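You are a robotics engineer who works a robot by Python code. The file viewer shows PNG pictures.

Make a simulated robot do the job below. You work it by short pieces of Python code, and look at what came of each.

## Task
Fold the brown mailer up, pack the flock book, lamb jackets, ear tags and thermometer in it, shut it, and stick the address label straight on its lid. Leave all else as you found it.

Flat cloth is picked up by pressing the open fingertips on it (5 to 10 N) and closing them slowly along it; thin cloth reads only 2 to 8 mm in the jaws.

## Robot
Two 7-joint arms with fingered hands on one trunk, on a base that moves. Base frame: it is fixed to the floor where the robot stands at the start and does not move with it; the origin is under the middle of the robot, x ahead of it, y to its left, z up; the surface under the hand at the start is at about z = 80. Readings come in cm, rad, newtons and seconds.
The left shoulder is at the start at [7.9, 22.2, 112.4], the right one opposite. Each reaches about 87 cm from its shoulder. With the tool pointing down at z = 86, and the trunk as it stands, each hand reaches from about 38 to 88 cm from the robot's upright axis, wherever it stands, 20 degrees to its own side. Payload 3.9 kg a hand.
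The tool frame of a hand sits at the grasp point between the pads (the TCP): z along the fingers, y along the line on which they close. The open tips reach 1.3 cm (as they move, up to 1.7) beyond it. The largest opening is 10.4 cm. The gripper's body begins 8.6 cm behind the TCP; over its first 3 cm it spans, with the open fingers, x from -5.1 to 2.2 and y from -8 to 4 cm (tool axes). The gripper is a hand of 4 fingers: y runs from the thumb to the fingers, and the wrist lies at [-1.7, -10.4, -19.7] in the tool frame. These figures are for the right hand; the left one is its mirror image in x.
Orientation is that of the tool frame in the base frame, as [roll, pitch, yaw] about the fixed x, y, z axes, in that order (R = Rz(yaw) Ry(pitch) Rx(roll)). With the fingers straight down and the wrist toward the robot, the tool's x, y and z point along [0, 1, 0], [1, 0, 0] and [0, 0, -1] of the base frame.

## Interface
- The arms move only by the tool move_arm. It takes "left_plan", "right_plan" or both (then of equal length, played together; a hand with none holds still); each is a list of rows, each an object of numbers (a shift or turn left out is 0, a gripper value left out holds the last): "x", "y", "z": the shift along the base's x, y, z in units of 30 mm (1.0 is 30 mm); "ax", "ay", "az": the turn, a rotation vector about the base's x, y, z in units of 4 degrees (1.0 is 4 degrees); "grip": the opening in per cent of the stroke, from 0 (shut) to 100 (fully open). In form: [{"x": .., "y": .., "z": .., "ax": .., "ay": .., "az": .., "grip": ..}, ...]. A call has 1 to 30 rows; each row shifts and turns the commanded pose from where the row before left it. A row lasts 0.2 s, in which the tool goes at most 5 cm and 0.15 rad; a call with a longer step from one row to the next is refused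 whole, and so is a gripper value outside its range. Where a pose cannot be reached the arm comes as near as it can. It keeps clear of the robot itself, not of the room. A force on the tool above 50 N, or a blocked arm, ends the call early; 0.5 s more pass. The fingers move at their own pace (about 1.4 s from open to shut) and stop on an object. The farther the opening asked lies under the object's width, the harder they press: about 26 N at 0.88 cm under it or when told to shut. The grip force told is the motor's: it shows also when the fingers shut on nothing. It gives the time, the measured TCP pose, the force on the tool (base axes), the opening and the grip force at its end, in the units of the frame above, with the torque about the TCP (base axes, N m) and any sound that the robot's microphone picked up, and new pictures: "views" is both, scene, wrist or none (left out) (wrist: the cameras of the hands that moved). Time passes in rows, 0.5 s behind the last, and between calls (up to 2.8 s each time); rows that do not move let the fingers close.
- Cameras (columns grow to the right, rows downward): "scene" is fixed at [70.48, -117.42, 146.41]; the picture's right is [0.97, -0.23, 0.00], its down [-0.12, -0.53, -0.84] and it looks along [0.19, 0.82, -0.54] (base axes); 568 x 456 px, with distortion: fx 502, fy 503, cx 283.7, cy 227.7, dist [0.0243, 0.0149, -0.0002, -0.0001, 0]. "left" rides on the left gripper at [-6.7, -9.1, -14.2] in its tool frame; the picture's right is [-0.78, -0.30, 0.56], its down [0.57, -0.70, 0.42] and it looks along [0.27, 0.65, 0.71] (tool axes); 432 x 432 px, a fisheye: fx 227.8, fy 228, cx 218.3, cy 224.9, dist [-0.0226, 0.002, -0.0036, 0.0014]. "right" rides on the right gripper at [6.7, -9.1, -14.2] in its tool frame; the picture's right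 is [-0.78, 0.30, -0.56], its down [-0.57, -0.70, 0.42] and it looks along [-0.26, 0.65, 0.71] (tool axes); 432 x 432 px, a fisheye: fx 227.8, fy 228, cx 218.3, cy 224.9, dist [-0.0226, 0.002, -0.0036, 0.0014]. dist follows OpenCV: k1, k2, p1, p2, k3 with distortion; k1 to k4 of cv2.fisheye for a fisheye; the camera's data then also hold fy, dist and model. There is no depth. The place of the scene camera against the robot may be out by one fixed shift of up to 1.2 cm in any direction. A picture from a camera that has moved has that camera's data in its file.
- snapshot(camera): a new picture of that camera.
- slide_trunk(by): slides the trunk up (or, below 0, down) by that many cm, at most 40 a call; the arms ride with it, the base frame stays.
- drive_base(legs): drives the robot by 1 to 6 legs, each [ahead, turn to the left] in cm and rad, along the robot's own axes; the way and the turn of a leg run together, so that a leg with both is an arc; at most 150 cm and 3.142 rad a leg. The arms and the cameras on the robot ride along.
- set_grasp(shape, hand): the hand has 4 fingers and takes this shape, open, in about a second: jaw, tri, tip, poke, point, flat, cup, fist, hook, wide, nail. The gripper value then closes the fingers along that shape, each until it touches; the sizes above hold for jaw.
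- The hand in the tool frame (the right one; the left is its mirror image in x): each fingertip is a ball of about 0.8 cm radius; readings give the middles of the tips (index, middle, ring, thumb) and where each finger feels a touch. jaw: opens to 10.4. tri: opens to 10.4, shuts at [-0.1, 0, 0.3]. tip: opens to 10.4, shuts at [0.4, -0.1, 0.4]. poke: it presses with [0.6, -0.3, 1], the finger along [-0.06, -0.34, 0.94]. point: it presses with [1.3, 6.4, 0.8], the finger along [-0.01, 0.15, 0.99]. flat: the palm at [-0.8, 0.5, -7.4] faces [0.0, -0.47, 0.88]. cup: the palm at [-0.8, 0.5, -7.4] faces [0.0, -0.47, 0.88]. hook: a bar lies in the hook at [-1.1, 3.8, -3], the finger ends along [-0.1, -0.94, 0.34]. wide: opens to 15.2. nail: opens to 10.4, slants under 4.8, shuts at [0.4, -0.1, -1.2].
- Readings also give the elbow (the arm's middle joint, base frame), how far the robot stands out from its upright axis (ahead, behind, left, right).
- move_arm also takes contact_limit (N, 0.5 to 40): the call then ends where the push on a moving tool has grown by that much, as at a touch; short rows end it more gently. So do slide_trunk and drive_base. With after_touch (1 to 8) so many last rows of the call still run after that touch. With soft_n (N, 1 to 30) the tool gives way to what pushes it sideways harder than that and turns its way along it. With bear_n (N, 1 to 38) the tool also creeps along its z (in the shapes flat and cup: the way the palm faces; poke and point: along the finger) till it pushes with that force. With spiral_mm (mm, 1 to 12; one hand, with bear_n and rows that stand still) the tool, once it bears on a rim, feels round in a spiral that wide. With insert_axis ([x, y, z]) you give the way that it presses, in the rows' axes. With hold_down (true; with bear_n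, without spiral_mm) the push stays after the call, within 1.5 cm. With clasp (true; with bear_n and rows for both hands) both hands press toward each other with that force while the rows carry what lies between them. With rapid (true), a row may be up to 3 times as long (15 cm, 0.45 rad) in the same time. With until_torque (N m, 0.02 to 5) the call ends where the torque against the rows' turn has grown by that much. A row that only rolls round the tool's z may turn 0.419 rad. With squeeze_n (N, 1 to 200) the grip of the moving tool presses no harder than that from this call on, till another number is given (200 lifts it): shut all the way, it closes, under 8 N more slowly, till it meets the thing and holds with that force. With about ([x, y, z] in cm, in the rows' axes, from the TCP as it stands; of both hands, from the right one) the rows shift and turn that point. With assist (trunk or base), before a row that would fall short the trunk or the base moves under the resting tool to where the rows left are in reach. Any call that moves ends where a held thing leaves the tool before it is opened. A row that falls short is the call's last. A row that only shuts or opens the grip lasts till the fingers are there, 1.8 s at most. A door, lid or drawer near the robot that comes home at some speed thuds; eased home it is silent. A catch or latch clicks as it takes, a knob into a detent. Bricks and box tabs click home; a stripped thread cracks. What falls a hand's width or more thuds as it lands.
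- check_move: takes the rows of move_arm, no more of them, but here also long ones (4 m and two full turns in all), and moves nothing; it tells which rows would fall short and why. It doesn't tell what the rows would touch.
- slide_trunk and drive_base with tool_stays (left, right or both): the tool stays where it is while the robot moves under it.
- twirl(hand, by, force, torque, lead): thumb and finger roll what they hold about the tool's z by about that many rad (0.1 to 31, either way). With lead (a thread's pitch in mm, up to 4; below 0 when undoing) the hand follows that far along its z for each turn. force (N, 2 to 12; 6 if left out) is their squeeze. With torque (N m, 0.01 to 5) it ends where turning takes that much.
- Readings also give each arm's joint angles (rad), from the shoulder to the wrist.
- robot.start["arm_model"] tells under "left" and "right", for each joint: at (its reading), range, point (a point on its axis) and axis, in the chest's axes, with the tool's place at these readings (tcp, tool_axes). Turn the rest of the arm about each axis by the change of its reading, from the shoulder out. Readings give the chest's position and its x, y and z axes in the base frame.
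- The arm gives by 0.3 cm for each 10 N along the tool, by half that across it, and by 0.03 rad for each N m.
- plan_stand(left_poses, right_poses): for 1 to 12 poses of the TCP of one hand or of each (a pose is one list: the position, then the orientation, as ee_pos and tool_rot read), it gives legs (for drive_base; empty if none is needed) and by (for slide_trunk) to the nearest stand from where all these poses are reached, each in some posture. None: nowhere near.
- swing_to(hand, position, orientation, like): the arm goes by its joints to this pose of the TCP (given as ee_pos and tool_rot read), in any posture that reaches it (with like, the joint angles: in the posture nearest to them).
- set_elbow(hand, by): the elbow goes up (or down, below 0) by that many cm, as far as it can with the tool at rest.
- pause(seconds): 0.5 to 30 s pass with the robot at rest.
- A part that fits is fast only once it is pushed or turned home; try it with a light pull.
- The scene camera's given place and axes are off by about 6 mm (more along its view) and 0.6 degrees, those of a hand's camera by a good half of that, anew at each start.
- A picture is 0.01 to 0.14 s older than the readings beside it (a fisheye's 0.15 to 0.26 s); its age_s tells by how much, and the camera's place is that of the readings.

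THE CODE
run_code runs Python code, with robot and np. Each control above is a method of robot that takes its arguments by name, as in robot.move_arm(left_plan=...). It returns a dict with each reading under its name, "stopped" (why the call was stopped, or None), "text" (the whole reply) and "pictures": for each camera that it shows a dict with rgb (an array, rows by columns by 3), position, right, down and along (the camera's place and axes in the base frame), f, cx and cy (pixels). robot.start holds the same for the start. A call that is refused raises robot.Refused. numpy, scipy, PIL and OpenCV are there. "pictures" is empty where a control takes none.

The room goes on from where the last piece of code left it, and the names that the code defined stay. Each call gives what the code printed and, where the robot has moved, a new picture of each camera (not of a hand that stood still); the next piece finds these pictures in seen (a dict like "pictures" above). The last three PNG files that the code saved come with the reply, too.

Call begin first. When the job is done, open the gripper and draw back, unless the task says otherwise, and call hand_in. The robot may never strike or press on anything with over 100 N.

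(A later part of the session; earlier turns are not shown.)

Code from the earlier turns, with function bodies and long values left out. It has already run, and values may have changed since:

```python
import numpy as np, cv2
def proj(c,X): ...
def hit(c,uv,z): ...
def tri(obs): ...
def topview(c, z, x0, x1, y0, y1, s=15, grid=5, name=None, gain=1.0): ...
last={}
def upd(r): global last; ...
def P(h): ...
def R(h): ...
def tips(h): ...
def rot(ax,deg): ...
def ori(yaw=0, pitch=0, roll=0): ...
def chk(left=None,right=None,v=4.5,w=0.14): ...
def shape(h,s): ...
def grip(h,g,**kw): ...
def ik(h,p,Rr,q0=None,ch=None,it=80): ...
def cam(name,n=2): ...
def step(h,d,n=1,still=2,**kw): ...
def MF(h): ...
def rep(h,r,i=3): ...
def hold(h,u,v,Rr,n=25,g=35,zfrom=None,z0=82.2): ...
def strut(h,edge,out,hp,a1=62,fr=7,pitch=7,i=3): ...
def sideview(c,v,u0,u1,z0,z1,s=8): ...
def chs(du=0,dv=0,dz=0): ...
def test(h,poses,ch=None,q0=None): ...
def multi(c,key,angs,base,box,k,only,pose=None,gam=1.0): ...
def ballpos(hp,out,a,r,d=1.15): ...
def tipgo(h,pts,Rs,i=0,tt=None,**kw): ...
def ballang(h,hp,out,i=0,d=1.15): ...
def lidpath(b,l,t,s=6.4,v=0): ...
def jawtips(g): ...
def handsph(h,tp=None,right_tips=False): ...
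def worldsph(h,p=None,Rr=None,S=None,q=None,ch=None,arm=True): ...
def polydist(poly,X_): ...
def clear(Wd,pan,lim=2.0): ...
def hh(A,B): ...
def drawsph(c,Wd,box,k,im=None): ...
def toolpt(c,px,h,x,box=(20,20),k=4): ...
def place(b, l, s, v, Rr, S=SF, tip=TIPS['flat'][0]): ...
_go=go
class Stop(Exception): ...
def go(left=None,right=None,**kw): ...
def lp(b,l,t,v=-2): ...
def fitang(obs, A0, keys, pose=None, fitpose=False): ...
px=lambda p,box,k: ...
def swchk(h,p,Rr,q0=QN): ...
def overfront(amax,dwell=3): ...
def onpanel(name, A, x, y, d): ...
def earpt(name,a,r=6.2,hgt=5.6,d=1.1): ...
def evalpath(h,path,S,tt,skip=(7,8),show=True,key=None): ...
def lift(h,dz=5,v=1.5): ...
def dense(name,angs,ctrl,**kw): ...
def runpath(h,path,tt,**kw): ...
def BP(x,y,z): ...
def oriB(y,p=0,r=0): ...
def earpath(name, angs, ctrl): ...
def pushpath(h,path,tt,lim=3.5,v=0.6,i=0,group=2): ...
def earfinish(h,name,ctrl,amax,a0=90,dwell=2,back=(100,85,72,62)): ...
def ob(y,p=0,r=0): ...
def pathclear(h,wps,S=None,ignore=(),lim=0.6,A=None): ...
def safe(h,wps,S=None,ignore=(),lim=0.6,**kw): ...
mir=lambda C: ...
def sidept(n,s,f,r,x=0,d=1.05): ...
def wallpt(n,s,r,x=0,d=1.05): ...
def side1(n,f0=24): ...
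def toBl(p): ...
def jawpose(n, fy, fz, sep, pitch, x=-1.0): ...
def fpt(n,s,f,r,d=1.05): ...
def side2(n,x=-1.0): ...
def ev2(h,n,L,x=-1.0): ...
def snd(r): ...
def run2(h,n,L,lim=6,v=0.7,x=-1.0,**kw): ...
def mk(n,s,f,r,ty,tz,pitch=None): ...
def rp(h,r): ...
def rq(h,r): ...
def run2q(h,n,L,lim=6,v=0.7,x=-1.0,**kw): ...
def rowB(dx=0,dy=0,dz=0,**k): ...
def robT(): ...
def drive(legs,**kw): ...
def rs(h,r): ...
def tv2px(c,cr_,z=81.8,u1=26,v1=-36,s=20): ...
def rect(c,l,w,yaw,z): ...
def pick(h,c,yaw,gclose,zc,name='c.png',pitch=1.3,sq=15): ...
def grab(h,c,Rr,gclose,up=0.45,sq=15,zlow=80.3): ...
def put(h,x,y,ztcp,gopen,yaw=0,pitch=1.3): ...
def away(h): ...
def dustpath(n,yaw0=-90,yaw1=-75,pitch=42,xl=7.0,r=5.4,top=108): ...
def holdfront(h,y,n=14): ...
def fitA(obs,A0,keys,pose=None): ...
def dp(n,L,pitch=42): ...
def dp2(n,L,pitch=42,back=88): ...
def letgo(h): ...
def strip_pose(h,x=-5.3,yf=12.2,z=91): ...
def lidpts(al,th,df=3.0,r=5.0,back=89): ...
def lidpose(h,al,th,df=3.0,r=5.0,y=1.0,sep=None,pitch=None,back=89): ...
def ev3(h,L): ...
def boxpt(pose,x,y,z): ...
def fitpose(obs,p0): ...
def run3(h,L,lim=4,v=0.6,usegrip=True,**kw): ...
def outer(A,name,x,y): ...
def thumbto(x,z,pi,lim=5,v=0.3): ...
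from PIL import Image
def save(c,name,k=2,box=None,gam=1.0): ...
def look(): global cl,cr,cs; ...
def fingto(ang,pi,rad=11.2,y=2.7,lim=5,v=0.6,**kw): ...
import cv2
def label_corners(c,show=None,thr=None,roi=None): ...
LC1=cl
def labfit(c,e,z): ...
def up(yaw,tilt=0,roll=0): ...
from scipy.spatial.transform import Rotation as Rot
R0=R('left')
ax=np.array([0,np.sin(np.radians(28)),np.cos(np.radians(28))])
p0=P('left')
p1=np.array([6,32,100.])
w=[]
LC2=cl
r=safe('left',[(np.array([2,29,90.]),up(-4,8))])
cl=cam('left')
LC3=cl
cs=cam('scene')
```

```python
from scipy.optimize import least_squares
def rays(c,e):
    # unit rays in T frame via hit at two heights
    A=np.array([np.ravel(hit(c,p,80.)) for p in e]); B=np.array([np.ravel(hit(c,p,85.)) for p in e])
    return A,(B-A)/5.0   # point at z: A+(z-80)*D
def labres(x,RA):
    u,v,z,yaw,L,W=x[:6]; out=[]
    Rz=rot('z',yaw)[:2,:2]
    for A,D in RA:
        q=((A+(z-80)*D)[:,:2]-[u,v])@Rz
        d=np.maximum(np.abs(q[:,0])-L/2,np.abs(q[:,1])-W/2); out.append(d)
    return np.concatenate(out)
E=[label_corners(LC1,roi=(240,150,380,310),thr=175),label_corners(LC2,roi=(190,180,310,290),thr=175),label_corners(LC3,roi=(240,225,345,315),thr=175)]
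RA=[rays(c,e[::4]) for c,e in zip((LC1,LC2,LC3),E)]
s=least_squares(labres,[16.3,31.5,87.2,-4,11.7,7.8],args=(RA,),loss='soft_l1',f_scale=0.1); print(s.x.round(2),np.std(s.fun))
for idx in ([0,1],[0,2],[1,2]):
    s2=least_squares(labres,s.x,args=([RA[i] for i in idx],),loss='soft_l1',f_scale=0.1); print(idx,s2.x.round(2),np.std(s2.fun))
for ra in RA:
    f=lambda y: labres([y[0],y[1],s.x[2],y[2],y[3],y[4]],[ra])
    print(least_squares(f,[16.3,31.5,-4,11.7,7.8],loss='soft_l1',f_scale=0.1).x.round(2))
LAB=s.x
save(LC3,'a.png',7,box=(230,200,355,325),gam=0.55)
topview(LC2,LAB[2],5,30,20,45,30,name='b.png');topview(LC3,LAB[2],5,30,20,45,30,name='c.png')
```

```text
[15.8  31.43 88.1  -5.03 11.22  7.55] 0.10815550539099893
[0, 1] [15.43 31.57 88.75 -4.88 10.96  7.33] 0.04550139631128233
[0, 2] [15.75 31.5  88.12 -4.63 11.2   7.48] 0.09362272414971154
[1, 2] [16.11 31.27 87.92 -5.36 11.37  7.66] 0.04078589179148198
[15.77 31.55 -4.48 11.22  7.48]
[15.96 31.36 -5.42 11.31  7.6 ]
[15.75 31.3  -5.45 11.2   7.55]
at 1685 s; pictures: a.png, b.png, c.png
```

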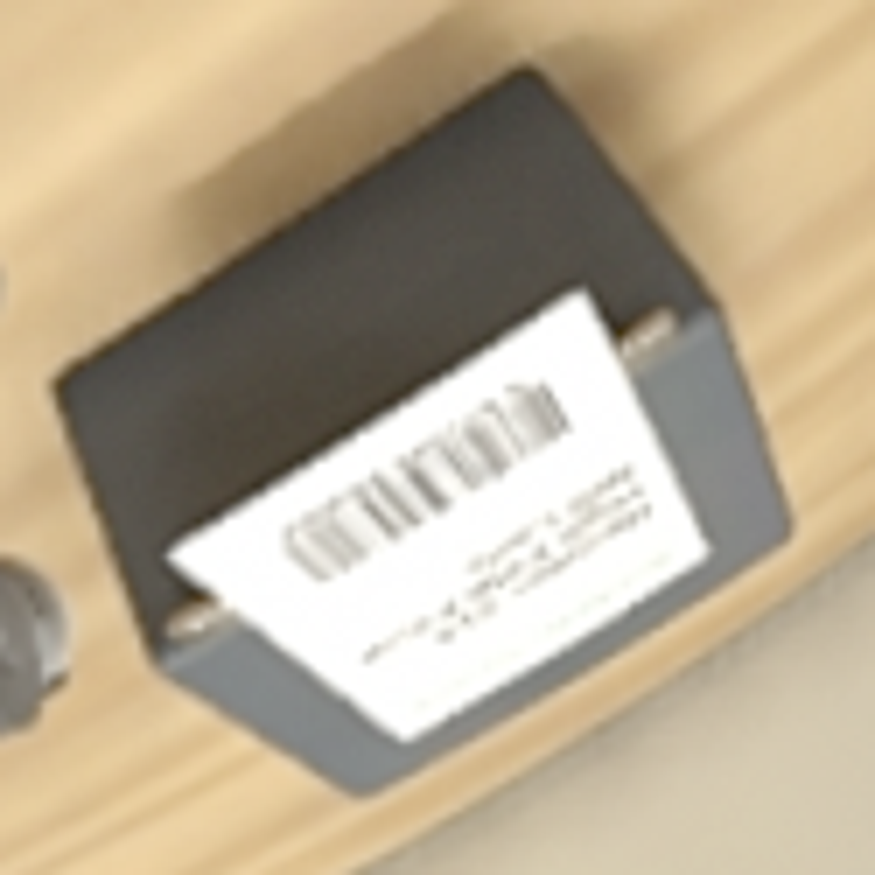

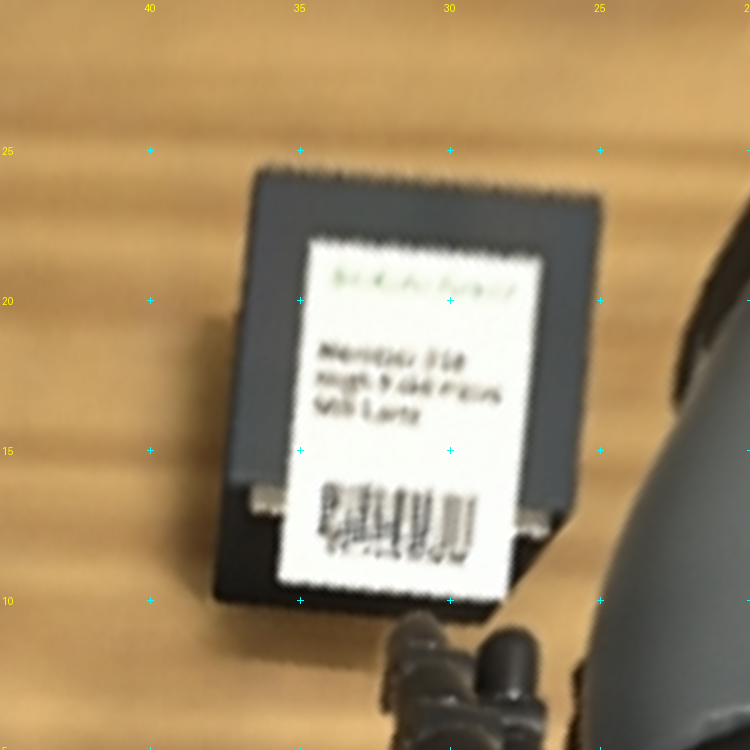

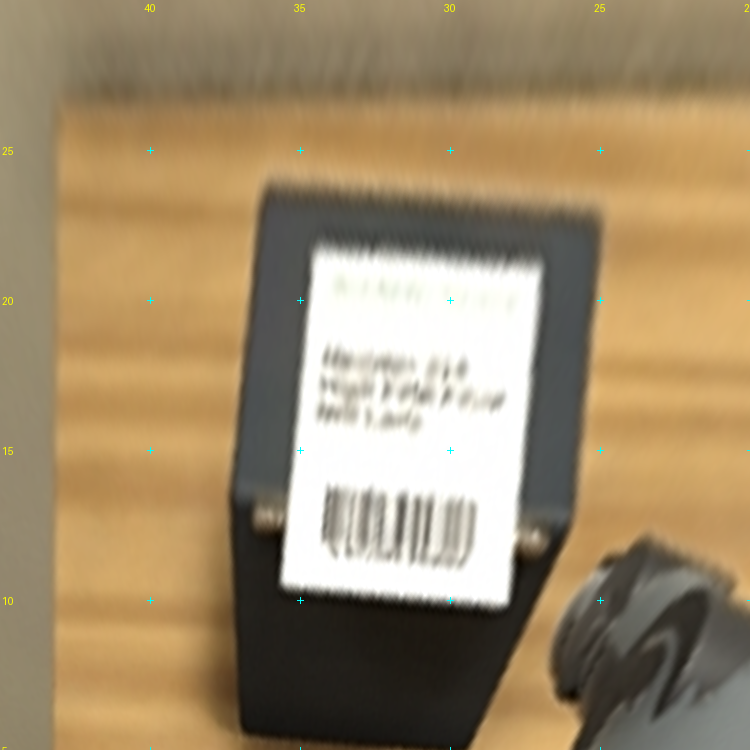

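```python
LY=-5.3; ld=rot('z',LY)@[1,0,0]; lf=np.array([15.95,31.33,88.0])-ld*5.63; print(lf)
RL=up(LY,0)
w=[(lf-ld*6+[0,0,0.5],RL),(lf-ld*2.2,RL)]
print(chk(left=w))
r=safe('left',w,v=2.0,contact_limit=4); rs('left',r); print(last['left_joint angles'],last['left_elbow'],tips('left').round(2))
robot.pause(seconds=0.5)
cl=cam('left'); LC4=cl; save(cl,'a.png',5,box=(180,170,370,360),gam=0.7); cs=cam('scene'); save(cs,'b.png',6,box=(130,100,250,190),gam=0.8)
```

```text
[10.34 31.85 88.  ]
every row is in reach
left fingertips at the last pose, as now bent (base frame): [[72.3, 19.7, 85.8], [72.6, 17.7, 85.9], [72.5, 15.7, 85.9], [72.4, 18.8, 90.2]]
t 1689.1 [ 8.19 32.3  88.1 ] F [-0.6  1.  -0.3] open 2.76 gf 0.1 None []
[0.25, 1.079, -0.883, 1.733, -0.098, -0.501, -1.815] [21.08, 21.73, 110.11] [[ 8.62 33.11 85.91]
 [ 8.44 31.16 85.95]
 [ 7.9  29.22 86.1 ]
 [ 8.56 32.22 90.28]]
at 1690 s; pictures: scene, left, a.png, b.png
```

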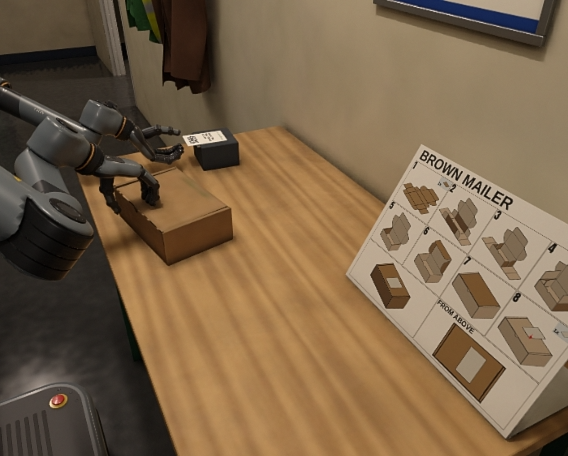

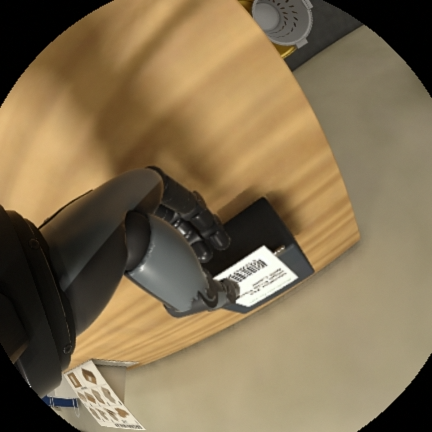

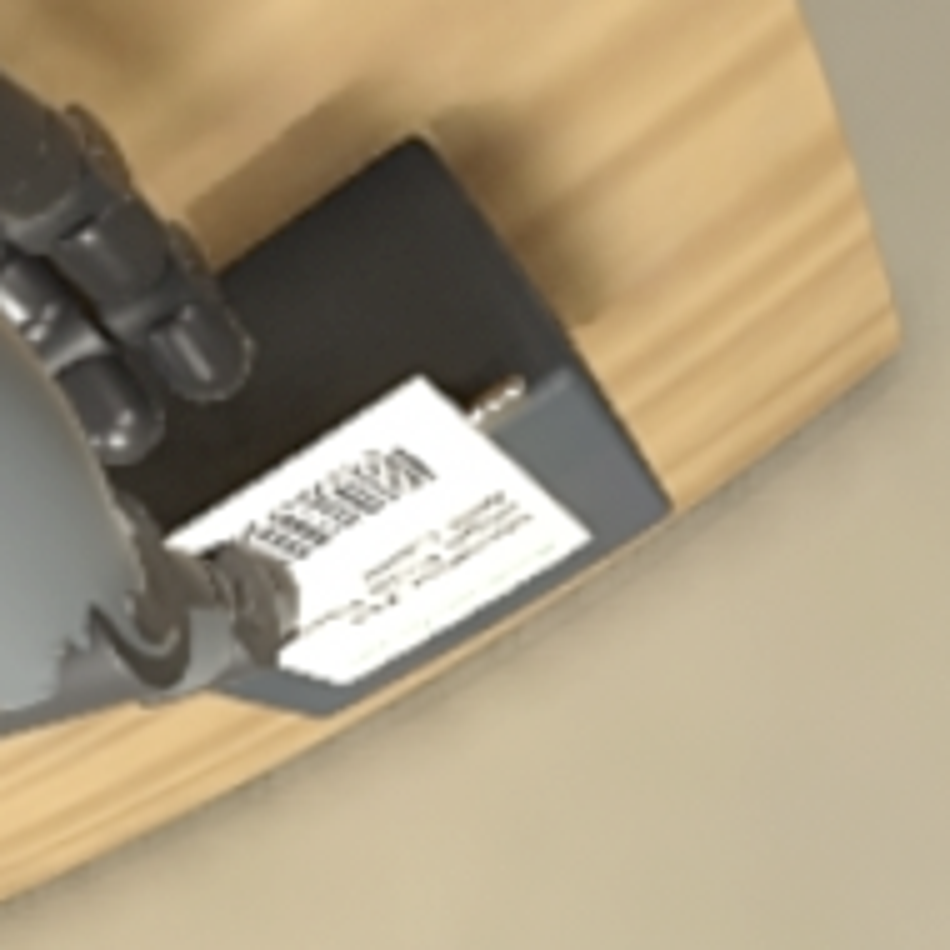

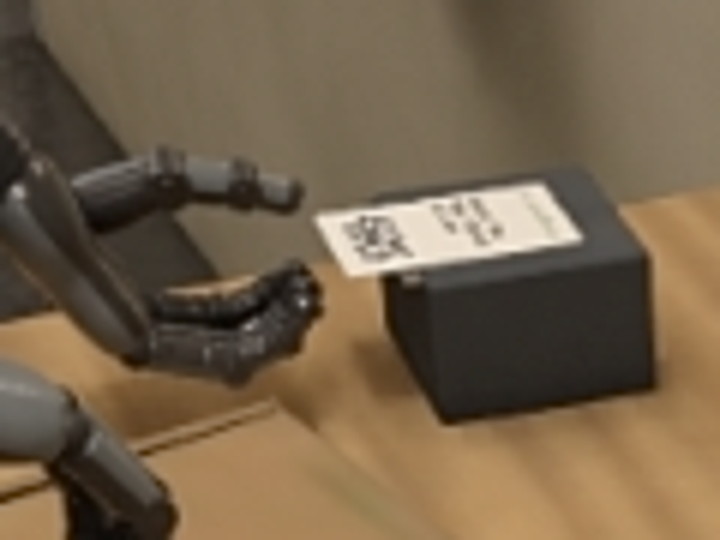

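```python
r=_go(left=[(lf+ld*0.55+[0,-0.05,-0.03],RL)],v=1.0,contact_limit=2.5,quiet=True); rs('left',r); print(tips('left').round(2))
robot.pause(seconds=0.5)
cl=cam('left'); LC5=cl; cs=cam('scene')
def lablook(box=(160,170,350,360),sb=(130,100,250,190)):
    global cl,cs
    cl=cam('left'); cs=cam('scene'); save(cl,'a.png',5,box=box,gam=0.7); save(cs,'b.png',6,box=sb,gam=0.8)
lablook()
print(np.round(handsph('left'),1))
```

```text
t 1691.2 [10.96 31.59 87.91] F [-1.  -0.6  0.3] open 2.76 gf 0.0 None []
[[11.4  32.4  85.72]
 [11.21 30.45 85.76]
 [10.68 28.51 85.9 ]
 [11.33 31.51 90.09]]
[[ -1.1   3.3  -8.6   1.1]
 [ -1.1   3.6  -7.    1. ]
 [ -1.    3.9  -5.5   1. ]
 [ -1.    4.2  -3.9   0.9]
 [ -1.    4.2  -3.9   0.9]
 [ -0.9   3.7  -2.9   0.9]
 [ -0.9   3.2  -1.8   0.8]
 [ -0.9   2.7  -0.7   0.8]
 [ -0.8   2.2   0.4   0.8]
 [  1.1   3.8  -8.3   1.1]
 [  1.1   4.1  -6.7   1. ]
 [  1.1   4.4  -5.2   1. ]
 [  1.1   4.7  -3.6   0.9]
 [  1.1   4.7  -3.6   0.9]
 [  1.1   4.1  -2.6   0.9]
 [  1.1   3.4  -1.6   0.8]
 [  1.1   2.8  -0.6   0.8]
 [  1.1   2.2   0.4   0.8]
 [  3.4   3.3  -8.5   1.1]
 [  3.4   3.8  -7.    1. ]
 [  3.3   4.2  -5.5   1. ]
 [  3.2   4.7  -3.9   0.9]
 [  3.2   4.7  -3.9   0.9]
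 [  3.2   4.   -3.    0.9]
 [  3.2   3.3  -2.    0.8]
 [  3.1   2.7  -1.    0.8]
 [  3.1   2.   -0.    0.8]
 [ -0.6  -2.5 -10.    1.6]
 [ -0.5  -2.9  -8.6   1.5]
 [ -0.4  -3.2  -7.1   1.4]
 [ -0.3  -3.6  -5.7   1.2]
 [ -0.2  -3.9  -4.2   1.1]
 [ -0.2  -3.9  -4.2   1.1]
 [ -0.2  -3.5  -3.1   1. ]
 [ -0.1  -3.1  -1.9   1. ]
 [ -0.   -2.6  -0.8   0.9]
 [  0.   -2.2   0.4   0.8]
 [ -0.   -4.5 -12.3   2. ]
 [ -0.2  -2.8 -11.5   1.9]
 [ -0.3  -1.2 -10.6   1.8]
 [ -0.5   0.5  -9.8   1.8]
 [ -0.6   2.2  -9.    1.7]
 [  1.3  -4.5 -12.3   2. ]
 [  1.3  -2.8 -11.5   1.9]
 [  1.3  -1.2 -10.6   1.8]
 [  1.3   0.5  -9.8   1.8]
 [  1.3   2.2  -9.    1.7]
 [  2.6  -4.5 -12.3   2. ]
 [  2.8  -2.8 -11.5   1.9]
 [  2.9  -1.2 -10.6   1.8]
 [  3.1   0.5  -9.8   1.8]
 [  3.2   2.2  -9.    1.7]
 [  1.7  -6.8 -14.9   3.6]
 [  1.7  -8.6 -17.3   4.2]
 [  1.7 -10.4 -19.7   4.8]
 [ -6.7  -9.1 -14.2   2.2]
 [ -4.8  -9.  -15.4   1.7]
 [ -3.   -9.  -16.5   1.2]]
at 1692 s; pictures: scene, left, a.png, b.png
```

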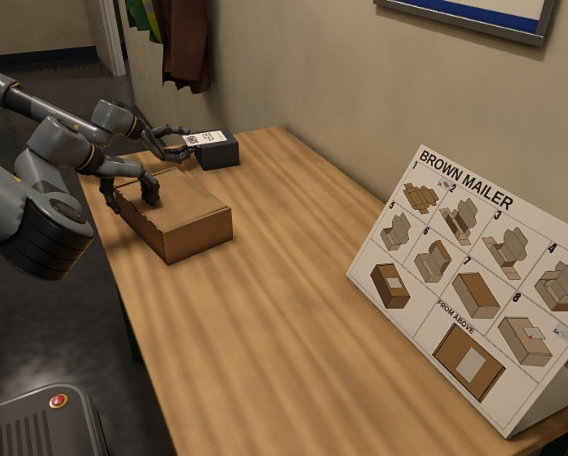

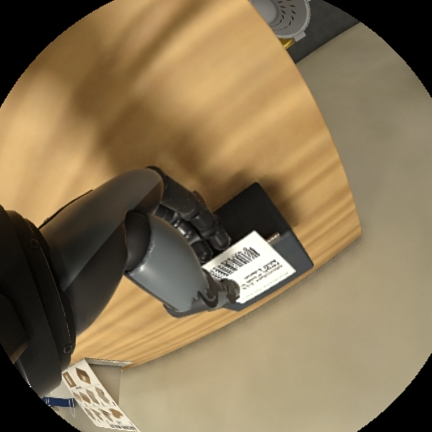

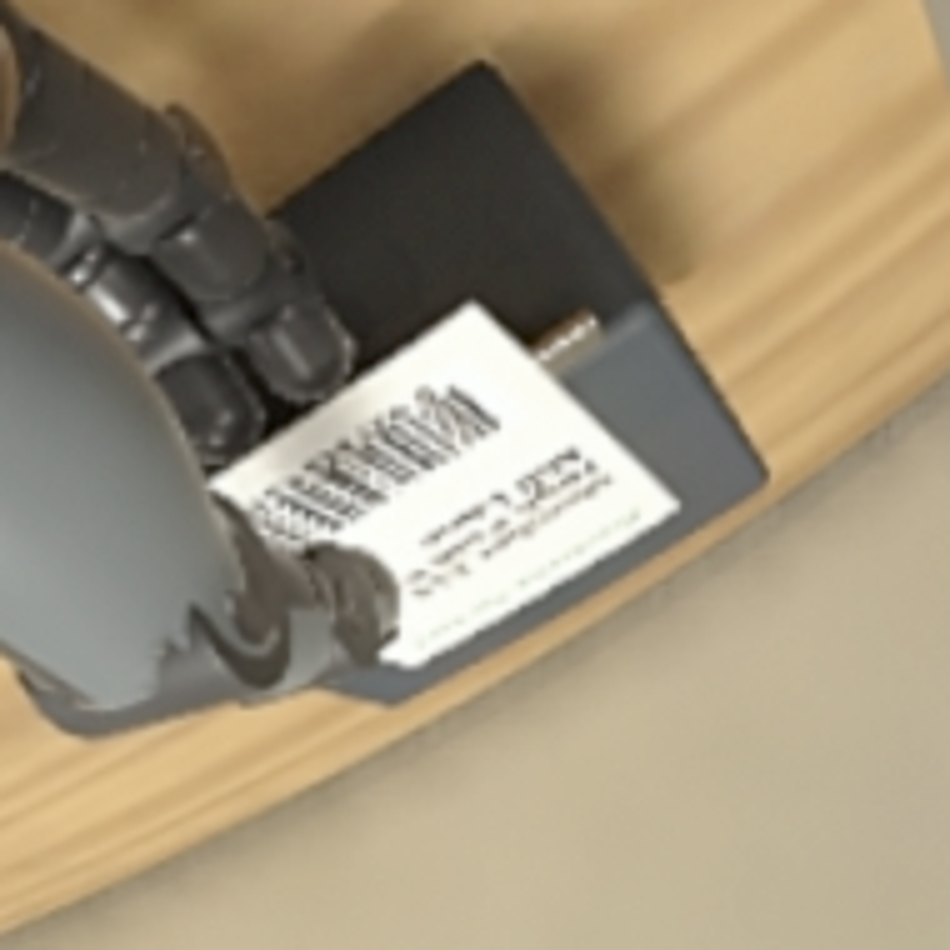

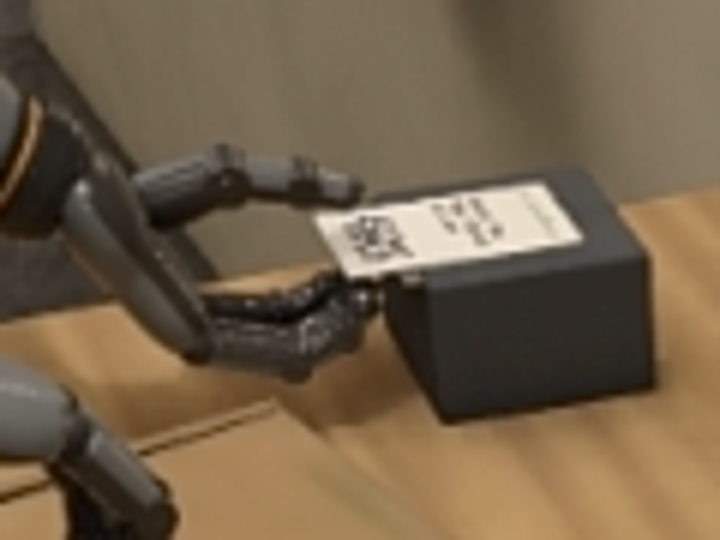

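```python
fl=[(LC5,(254.0,229.6)),(LC4,(263.4,244.4)),(LC3,(312.9,240.7)),(LC2,(250.6,198.4))]
rl=[(LC5,(295.8,270.6)),(LC4,(298.0,277.2)),(LC3,(331.3,278.3)),(LC2,(285.2,248.4))]
print(tri(fl)); print(tri(rl))
for i in (0,1):
    print(tri([fl[i],fl[3]]),tri([rl[i],rl[3]]))
# check of the camera against the hand: project the fingertips
im=save(LC5,'a.png',5,box=(160,170,350,360),gam=0.7)
from PIL import ImageDraw
d=ImageDraw.Draw(im)
for t in tips('left'):
    p=np.ravel(proj(LC5,t)); dist=np.linalg.norm(t-np.array(P('left'))-R('left')@np.array([-6.7,-9.1,-14.2])); q=(p+.5-[160,170])*5; rr=0.8/dist*228*5
    d.ellipse([q[0]-rr,q[1]-rr,q[0]+rr,q[1]+rr],outline='red')
im.save('a.png')
```

```text
(array([10.88, 35.71, 87.8 ]), [array([ 0.9, -0.7]), array([0.3, 0.3]), array([ 0.1, -0.4]), array([-0.8,  0.5])])
(array([22.19, 34.57, 87.91]), [array([-0.1, -0.1]), array([-0.1,  0.1]), array([0. , 0.1]), array([ 0.1, -0.1])])
(array([10.83, 35.74, 87.87]), [array([ 1.2, -0.6]), array([-0.7,  0.3])]) (array([22.15, 34.57, 87.94]), [array([-0.1,  0.1]), array([ 0.1, -0. ])])
(array([10.9 , 35.76, 87.76]), [array([ 0.7, -0.4]), array([-0.5,  0.2])]) (array([22.21, 34.56, 87.89]), [array([-0.1,  0.1]), array([ 0.1, -0.1])])
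at 1692 s; pictures: a.png
```

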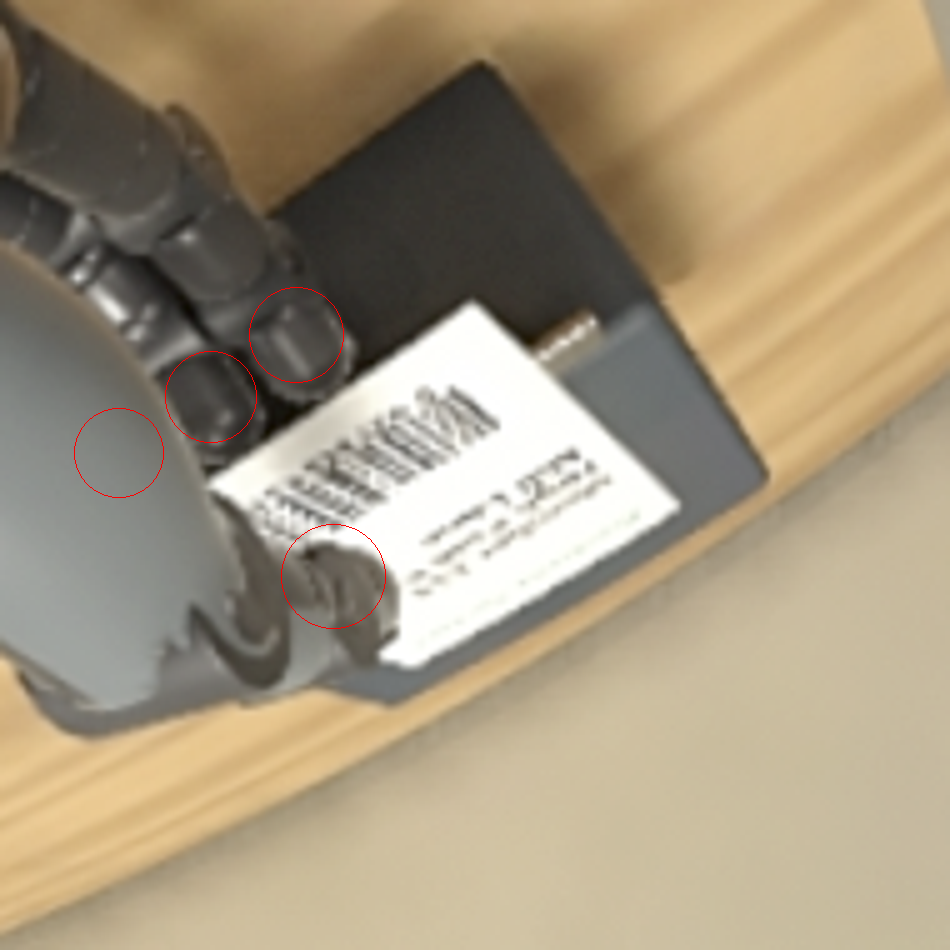

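```python
r=_go(left=[(P('left')+ld*0.15+[0,0.1,-0.15],RL)],v=0.5,contact_limit=2.5,quiet=True); rs('left',r)
r=upd(robot.move_arm(left_plan=[{'grip':18.},{'grip':12.},{'grip':8.}],squeeze_n=7)); rs('left',r); print(last['left_fingertips'])
r=upd(robot.move_arm(left_plan=[{'grip':0.},{},{},{}],squeeze_n=7)); rs('left',r); print(last['left_fingertips'])
lablook()
```

```text
t 1692.4 [11.26 31.78 87.74] F [ 0.2 -0.3  0.1] open 2.76 gf 0.0 None []
t 1695.0 [11.22 31.75 87.77] F [ 0.3 -0.1 -0.4] open 1.0 gf 0.0 None []
[[-0.83, 1.28, 0.43], [1.03, 1.12, 0.39], [3.08, 1.29, 0.07], [-0.01, -1.33, 0.26]]
t 1696.5 [11.22 31.76 87.78] F [-0.7  0.4  0.3] open 0.01 gf 7.2 [[-0.81, 0.05, 0.42], [1.11, -0.16, 0.3], [2.99, -0.39, 0.09], [0.09, -0.12, 0.29]] []
[[-0.72, 0.59, 0.33], [1.05, 0.44, 0.27], [2.98, 0.33, 0.14], [0.0, -0.83, 0.3]]
at 1697 s; pictures: scene, left, a.png, b.png
```

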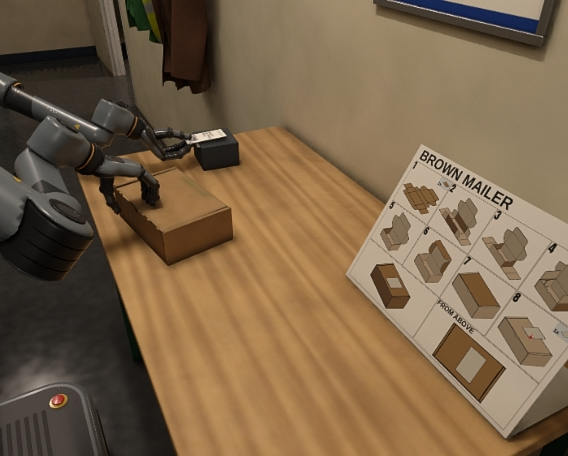

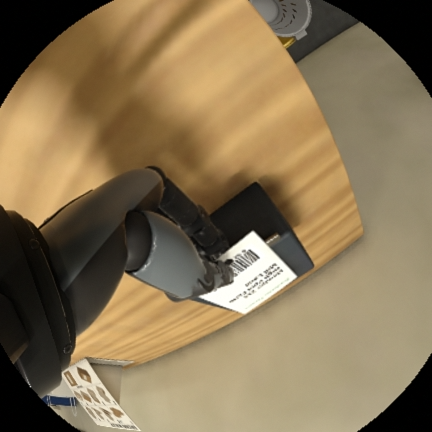

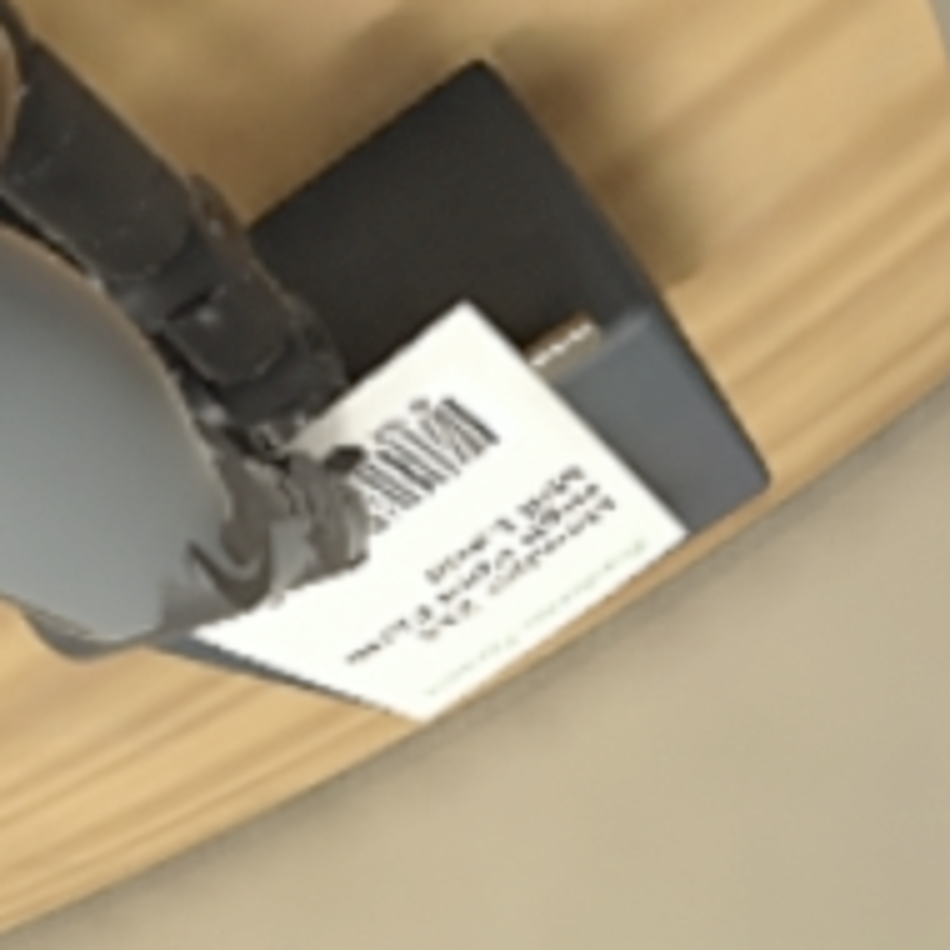

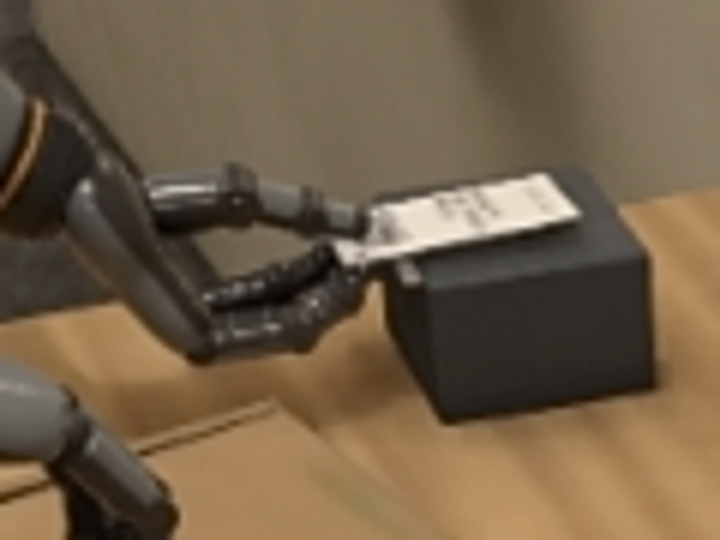

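```python
r=_go(left=[(P('left')+[0,0,1.5]-ld*0.3,RL),(P('left')+[0,0,7]-ld*4,RL)],v=1.0,contact_limit=4,quiet=True); rs('left',r); print(last['left_fingertips'])
robot.pause(seconds=0.5)
lablook(sb=(110,70,250,190))
```

```text
t 1700.3 [ 7.14 32.04 94.7 ] F [0.1 0.2 0.2] open 0.01 gf 7.3 [[-0.86, 0.02, 0.52], [1.06, -0.2, 0.35], [2.94, -0.39, 0.05], [0.13, -0.12, 0.31]] []
[[-0.72, 0.59, 0.33], [1.05, 0.44, 0.27], [3.0, 0.18, 0.09], [0.0, -0.83, 0.3]]
at 1701 s; pictures: scene, left, a.png, b.png
```

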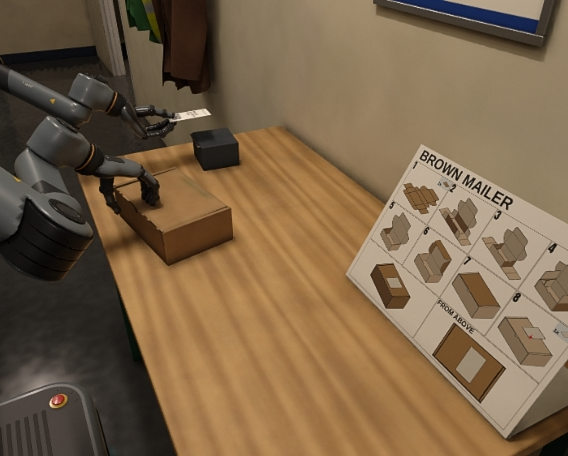

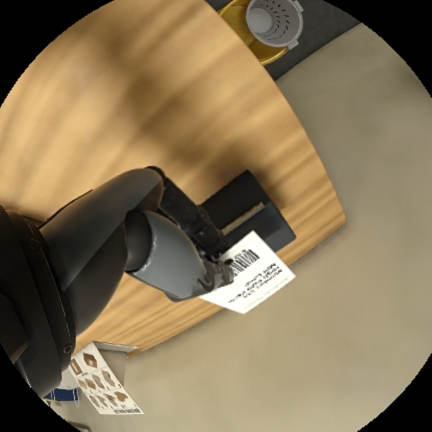

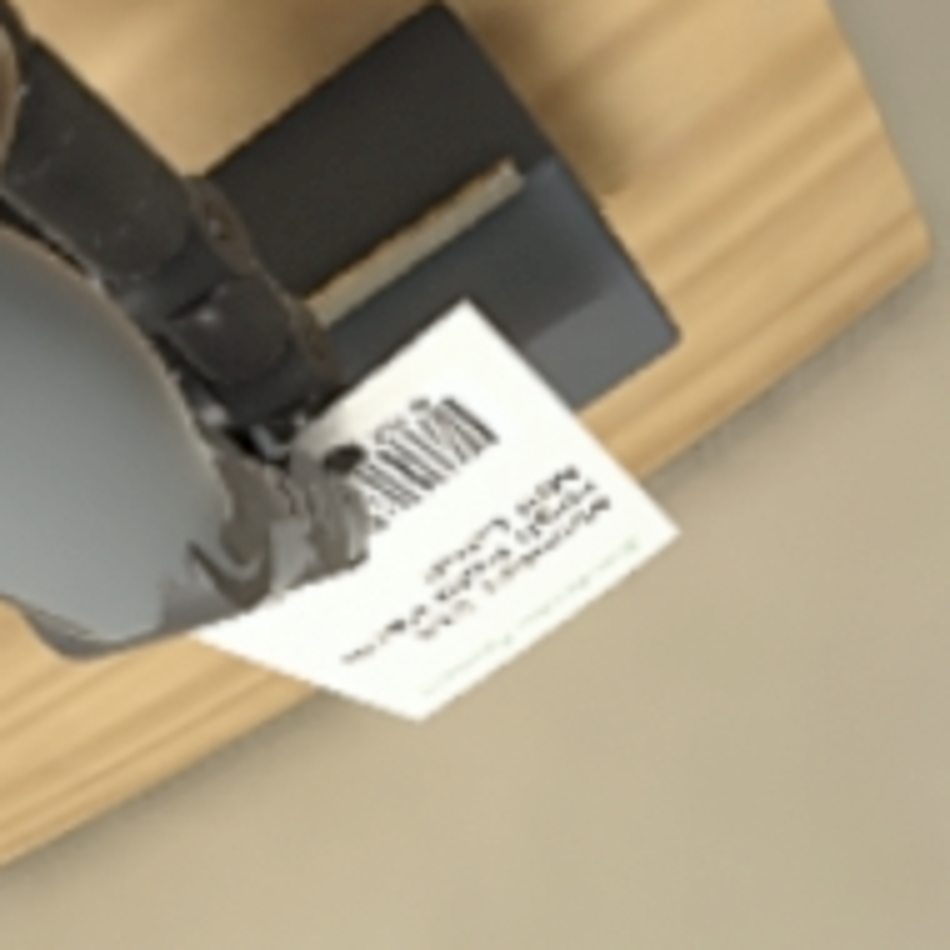

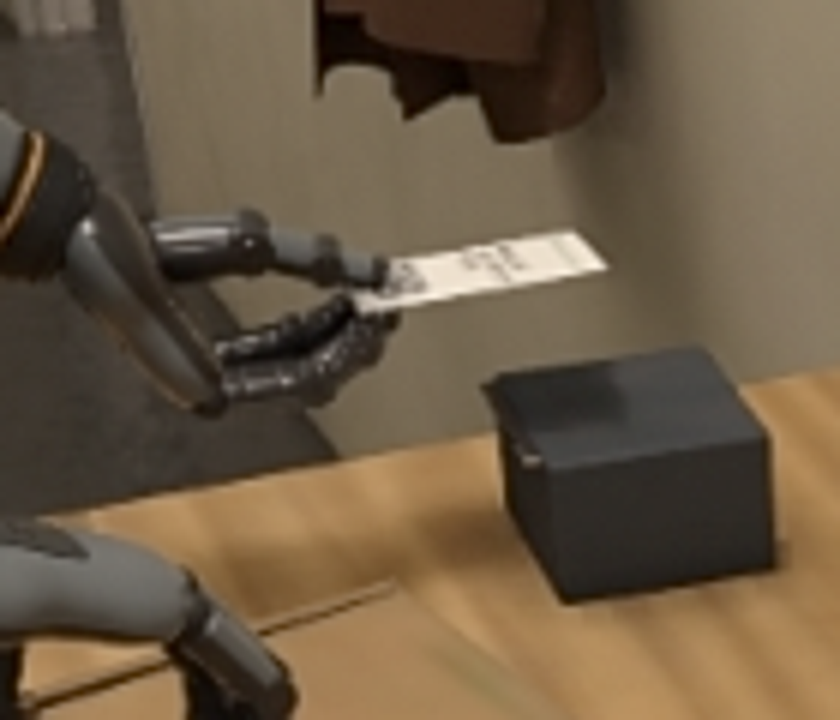

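```python
LL,LW=11.35,7.6
def labpts(x):
    # x: centre in tool frame, small rotations; label frame: a along length (tool z), b left (-tool x), n up (-tool y)
    B=np.array([[0,-1,0],[0,0,-1],[1,0,0]],float)
    Rl=B@Rot.from_euler('xyz',x[3:6],degrees=True).as_matrix()
    return Rl,{k:x[:3]+Rl@[a*LL/2,b*LW/2,0] for k,(a,b) in dict(fl=(-1,1),rl=(1,1),rr=(1,-1),fr=(-1,-1)).items()}
def W(h,p): return P(h)+R(h)@p
b1=(160,170,350,360); sb=(110,70,250,190)
obsL={'fl':px((466,298),b1,5),'rl':px((683,533),b1,5),'rr':px((420,721),b1,5)}; edgeR=px((192,636),b1,5)
obsS={'rl':px((577,229),sb,6),'rr':px((609,267),sb,6),'fr':px((362,313),sb,6)}
def f(x):
    Rl,c=labpts(x); out=[np.ravel(proj(cl,W('left',c[k])))-v for k,v in obsL.items()]
    ln=np.array([np.ravel(proj(cl,W('left',c['rr']*t+c['fr']*(1-t)))) for t in np.linspace(0,1,200)])
    out.append([np.min(np.linalg.norm(ln-edgeR,axis=1))])
    out+=[np.ravel(proj(cs,W('left',c[k])))+x[6:8]-v for k,v in obsS.items()]
    out.append(x[6:8]*0.2)
    return np.concatenate(out)
s=least_squares(f,[0,-0.5,5,-7,-5,0,0,0]); print(s.x.round(2),s.fun.round(1)); LT=s.x[:6].copy(); print({k:v.round(2) for k,v in labpts(LT)[1].items()})
r=upd(robot.move_arm(right_plan=[{}]*4,bear_n=1.5)); rq('right',r)
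lift('right',3.0,v=0.8); print(toBl(tips('right')[1]))
r=upd(robot.pause(seconds=5))
cs=cam('scene'); cr=cam('right')
save(cs,'a.png',5,box=(90,140,260,280),gam=0.8); save(cr,'b.png',3,box=(20,100,360,400),gam=0.8)
```

```text
[-0.3  -0.92  4.66 -6.62 -3.27 -1.46  1.47  1.09] [-0.   0.   0.   0.  -0.1  0.1  0.2 -0.3  0.2 -0.1  0.   0.3 -0.3  0.3  0.2]
{'fl': array([-4.22, -0.16, -0.88]), 'rl': array([-3.93, -0.81, 10.45]), 'rr': array([ 3.61, -1.68, 10.21]), 'fr': array([ 3.33, -1.04, -1.12])}
t 1701.8 tcp [-8.61  1.23 89.18] idx [-5.2  2.3 89.1] th [-12.    1.2  88.6] F [0.6 0.7 0.8] open 5.24 gf 0.1 [None, [-1.04, 3.26, 1.26], None, None] []
[-5.24  0.14 91.99]
at 1708 s; pictures: scene, right, left, a.png, b.png
```

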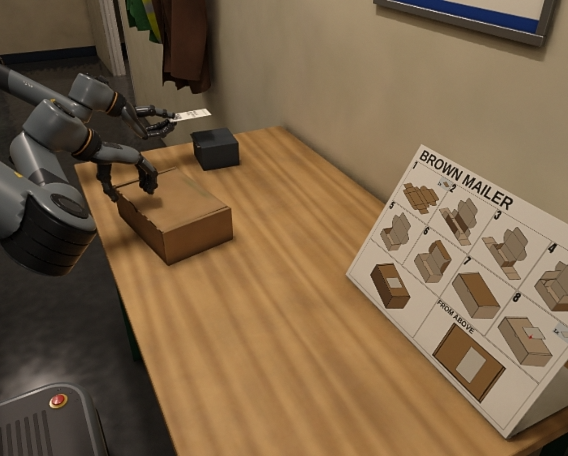

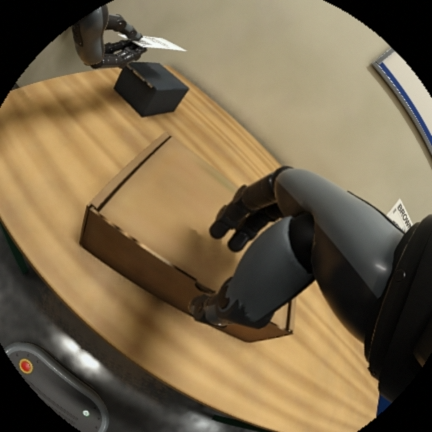

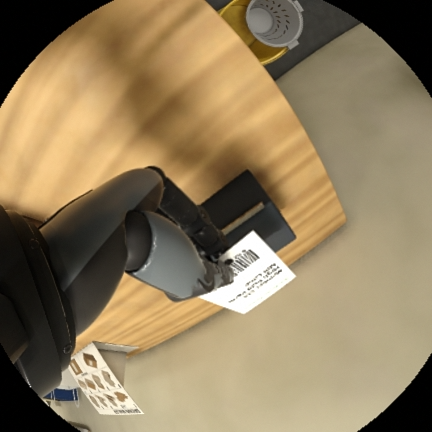

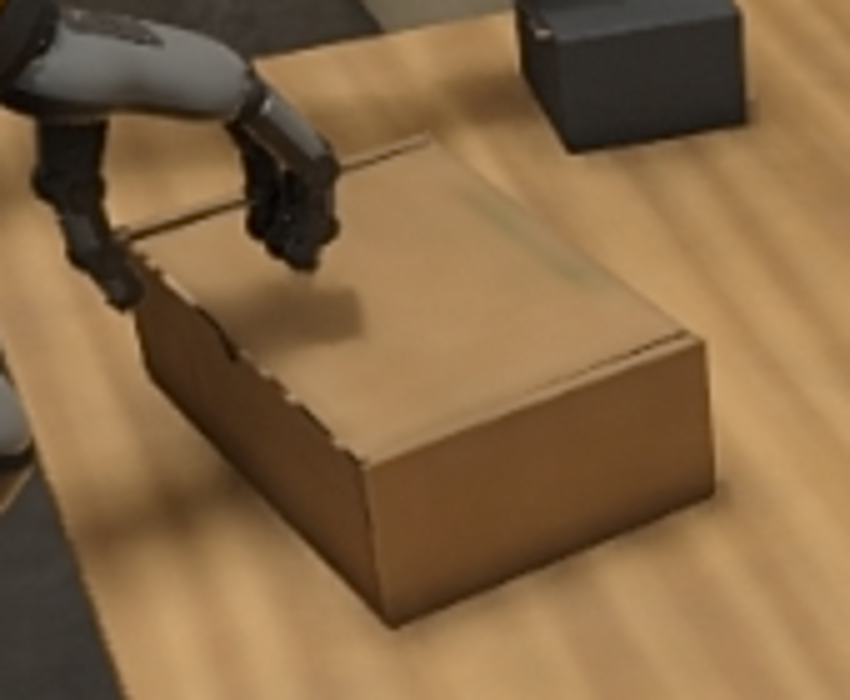

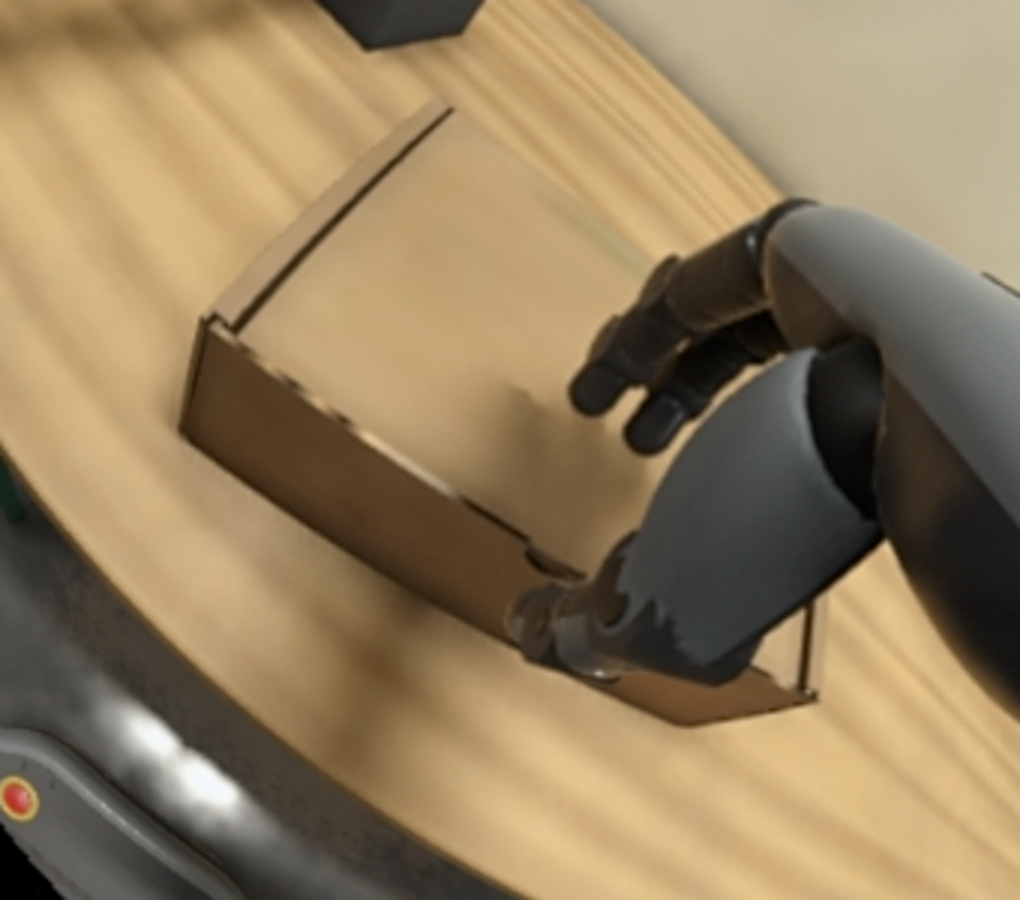

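```python
acc=np.mean([np.asarray(cam('scene')['rgb']).astype(float) for _ in range(3)],axis=0)
# rectify the board from its corners in the scene picture
src=np.float32([[421,144],[347,275],[508,437],[568+60,250]])
im=Image.fromarray(acc.astype(np.uint8))
im.crop((360,240,568,420)).resize((208*5,180*5),Image.BICUBIC).save('a.png')
print(last['right_joint angles'], P('right'))
w=[(P('right')+[0,0,6],None),(np.array([0,-22,101.]),ori(-10,15)),(np.array([12,-37,101.]),ori(-35,15))]
print(pathclear('right',w)); print(chk(right=w))
```

```text
[0.684, 0.789, -1.356, 2.314, 0.075, -1.496, 1.478] [-11.35   0.63  92.11]
(np.True_, {}, 21.8, np.float64(0.0))
every row is in reach
right fingertips at the last pose, as now bent (base frame): [[95.2, -48.1, 101.6], [94.3, -50.0, 101.6], [93.6, -51.9, 102.0], [88.6, -46.6, 99.9]]
at 1708 s; pictures: scene, a.png
```

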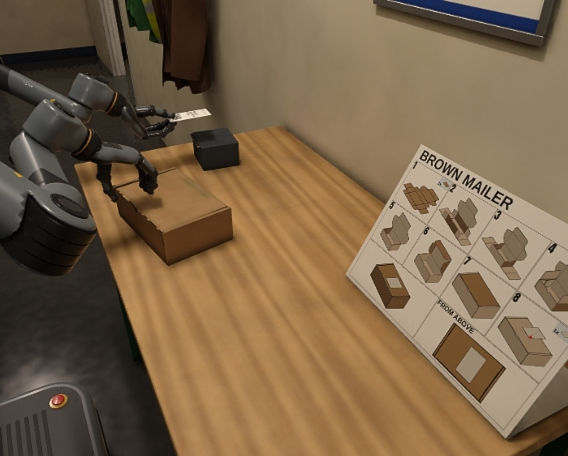

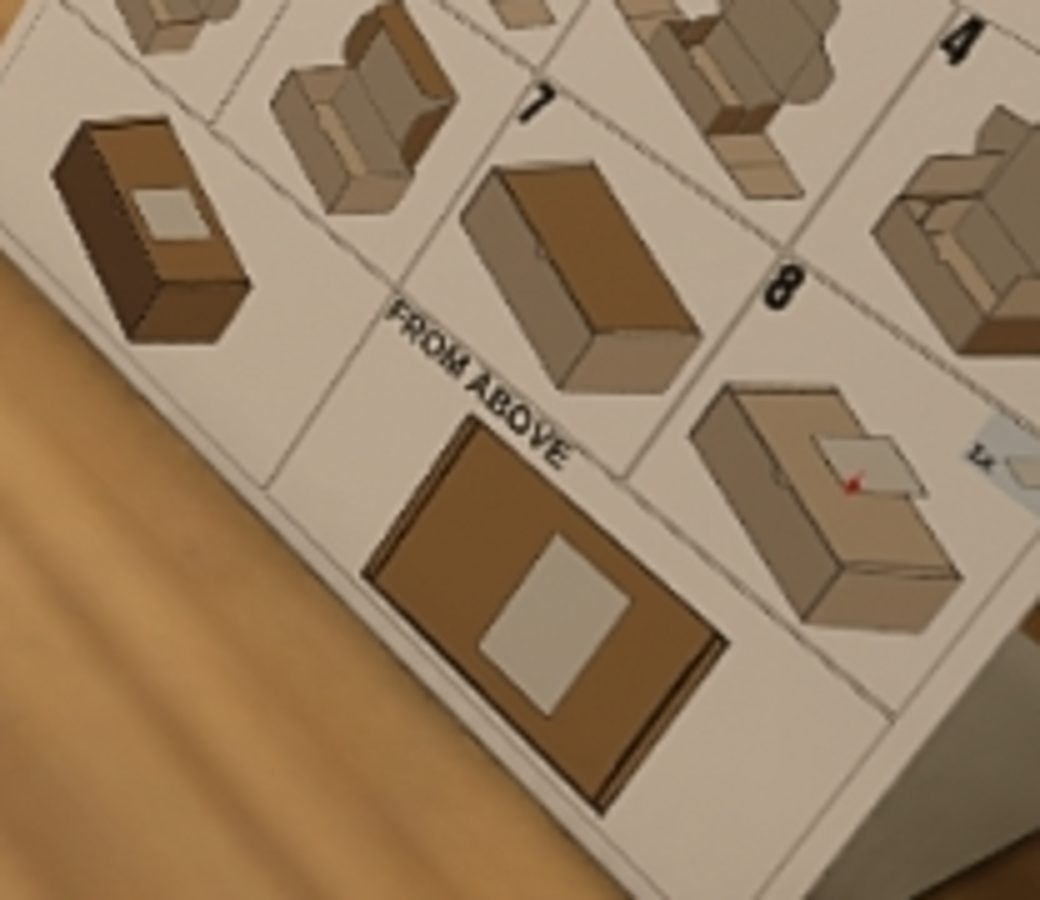

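```python
H=cv2.getPerspectiveTransform(np.float32([[472,414],[730,641],[602,814],[362,574]]),np.float32([[8.45,13.08],[8.45,-13.08],[-8.45,-13.08],[-8.45,13.08]]))
q=cv2.perspectiveTransform(np.float32([[[557,532],[631,599],[548,719],[479,648]]]),H)[0]; print(q.round(2),q.mean(0))
w=[(P('right')+[0,0,5],None),(BP(4,-13,100),ob(0,-5))]
print(pathclear('right',w)); print(chk(right=w))
r=safe('right',w); rq('right',r)
shape('right','point')
robot.pause(seconds=0.5)
cr=cam('right'); RC1=cr; save(cr,'a.png',2.2,gam=0.8); topview(cr,88.5,-17,13,-17,19,26,name='b.png')
```

```text
[[ 5.78  1.86]
 [ 5.75 -5.65]
 [-6.03 -5.89]
 [-5.83  1.59]] [-0.09 -2.02]
(np.True_, {}, 21.7, np.float64(0.0))
every row is in reach
right fingertips at the last pose, as now bent (base frame): [[80.2, -22.1, 99.4], [80.9, -24.0, 99.4], [81.9, -25.9, 99.8], [74.3, -25.8, 100.1]]
t 1710.4 tcp [  3.75 -13.   100.19] idx [  7.1 -12.   99.5] th [  0.3 -13.  100.2] F [0.2 0.2 0. ] open 5.2 gf 0.0 None []
at 1713 s; pictures: scene, right, a.png, b.png
```

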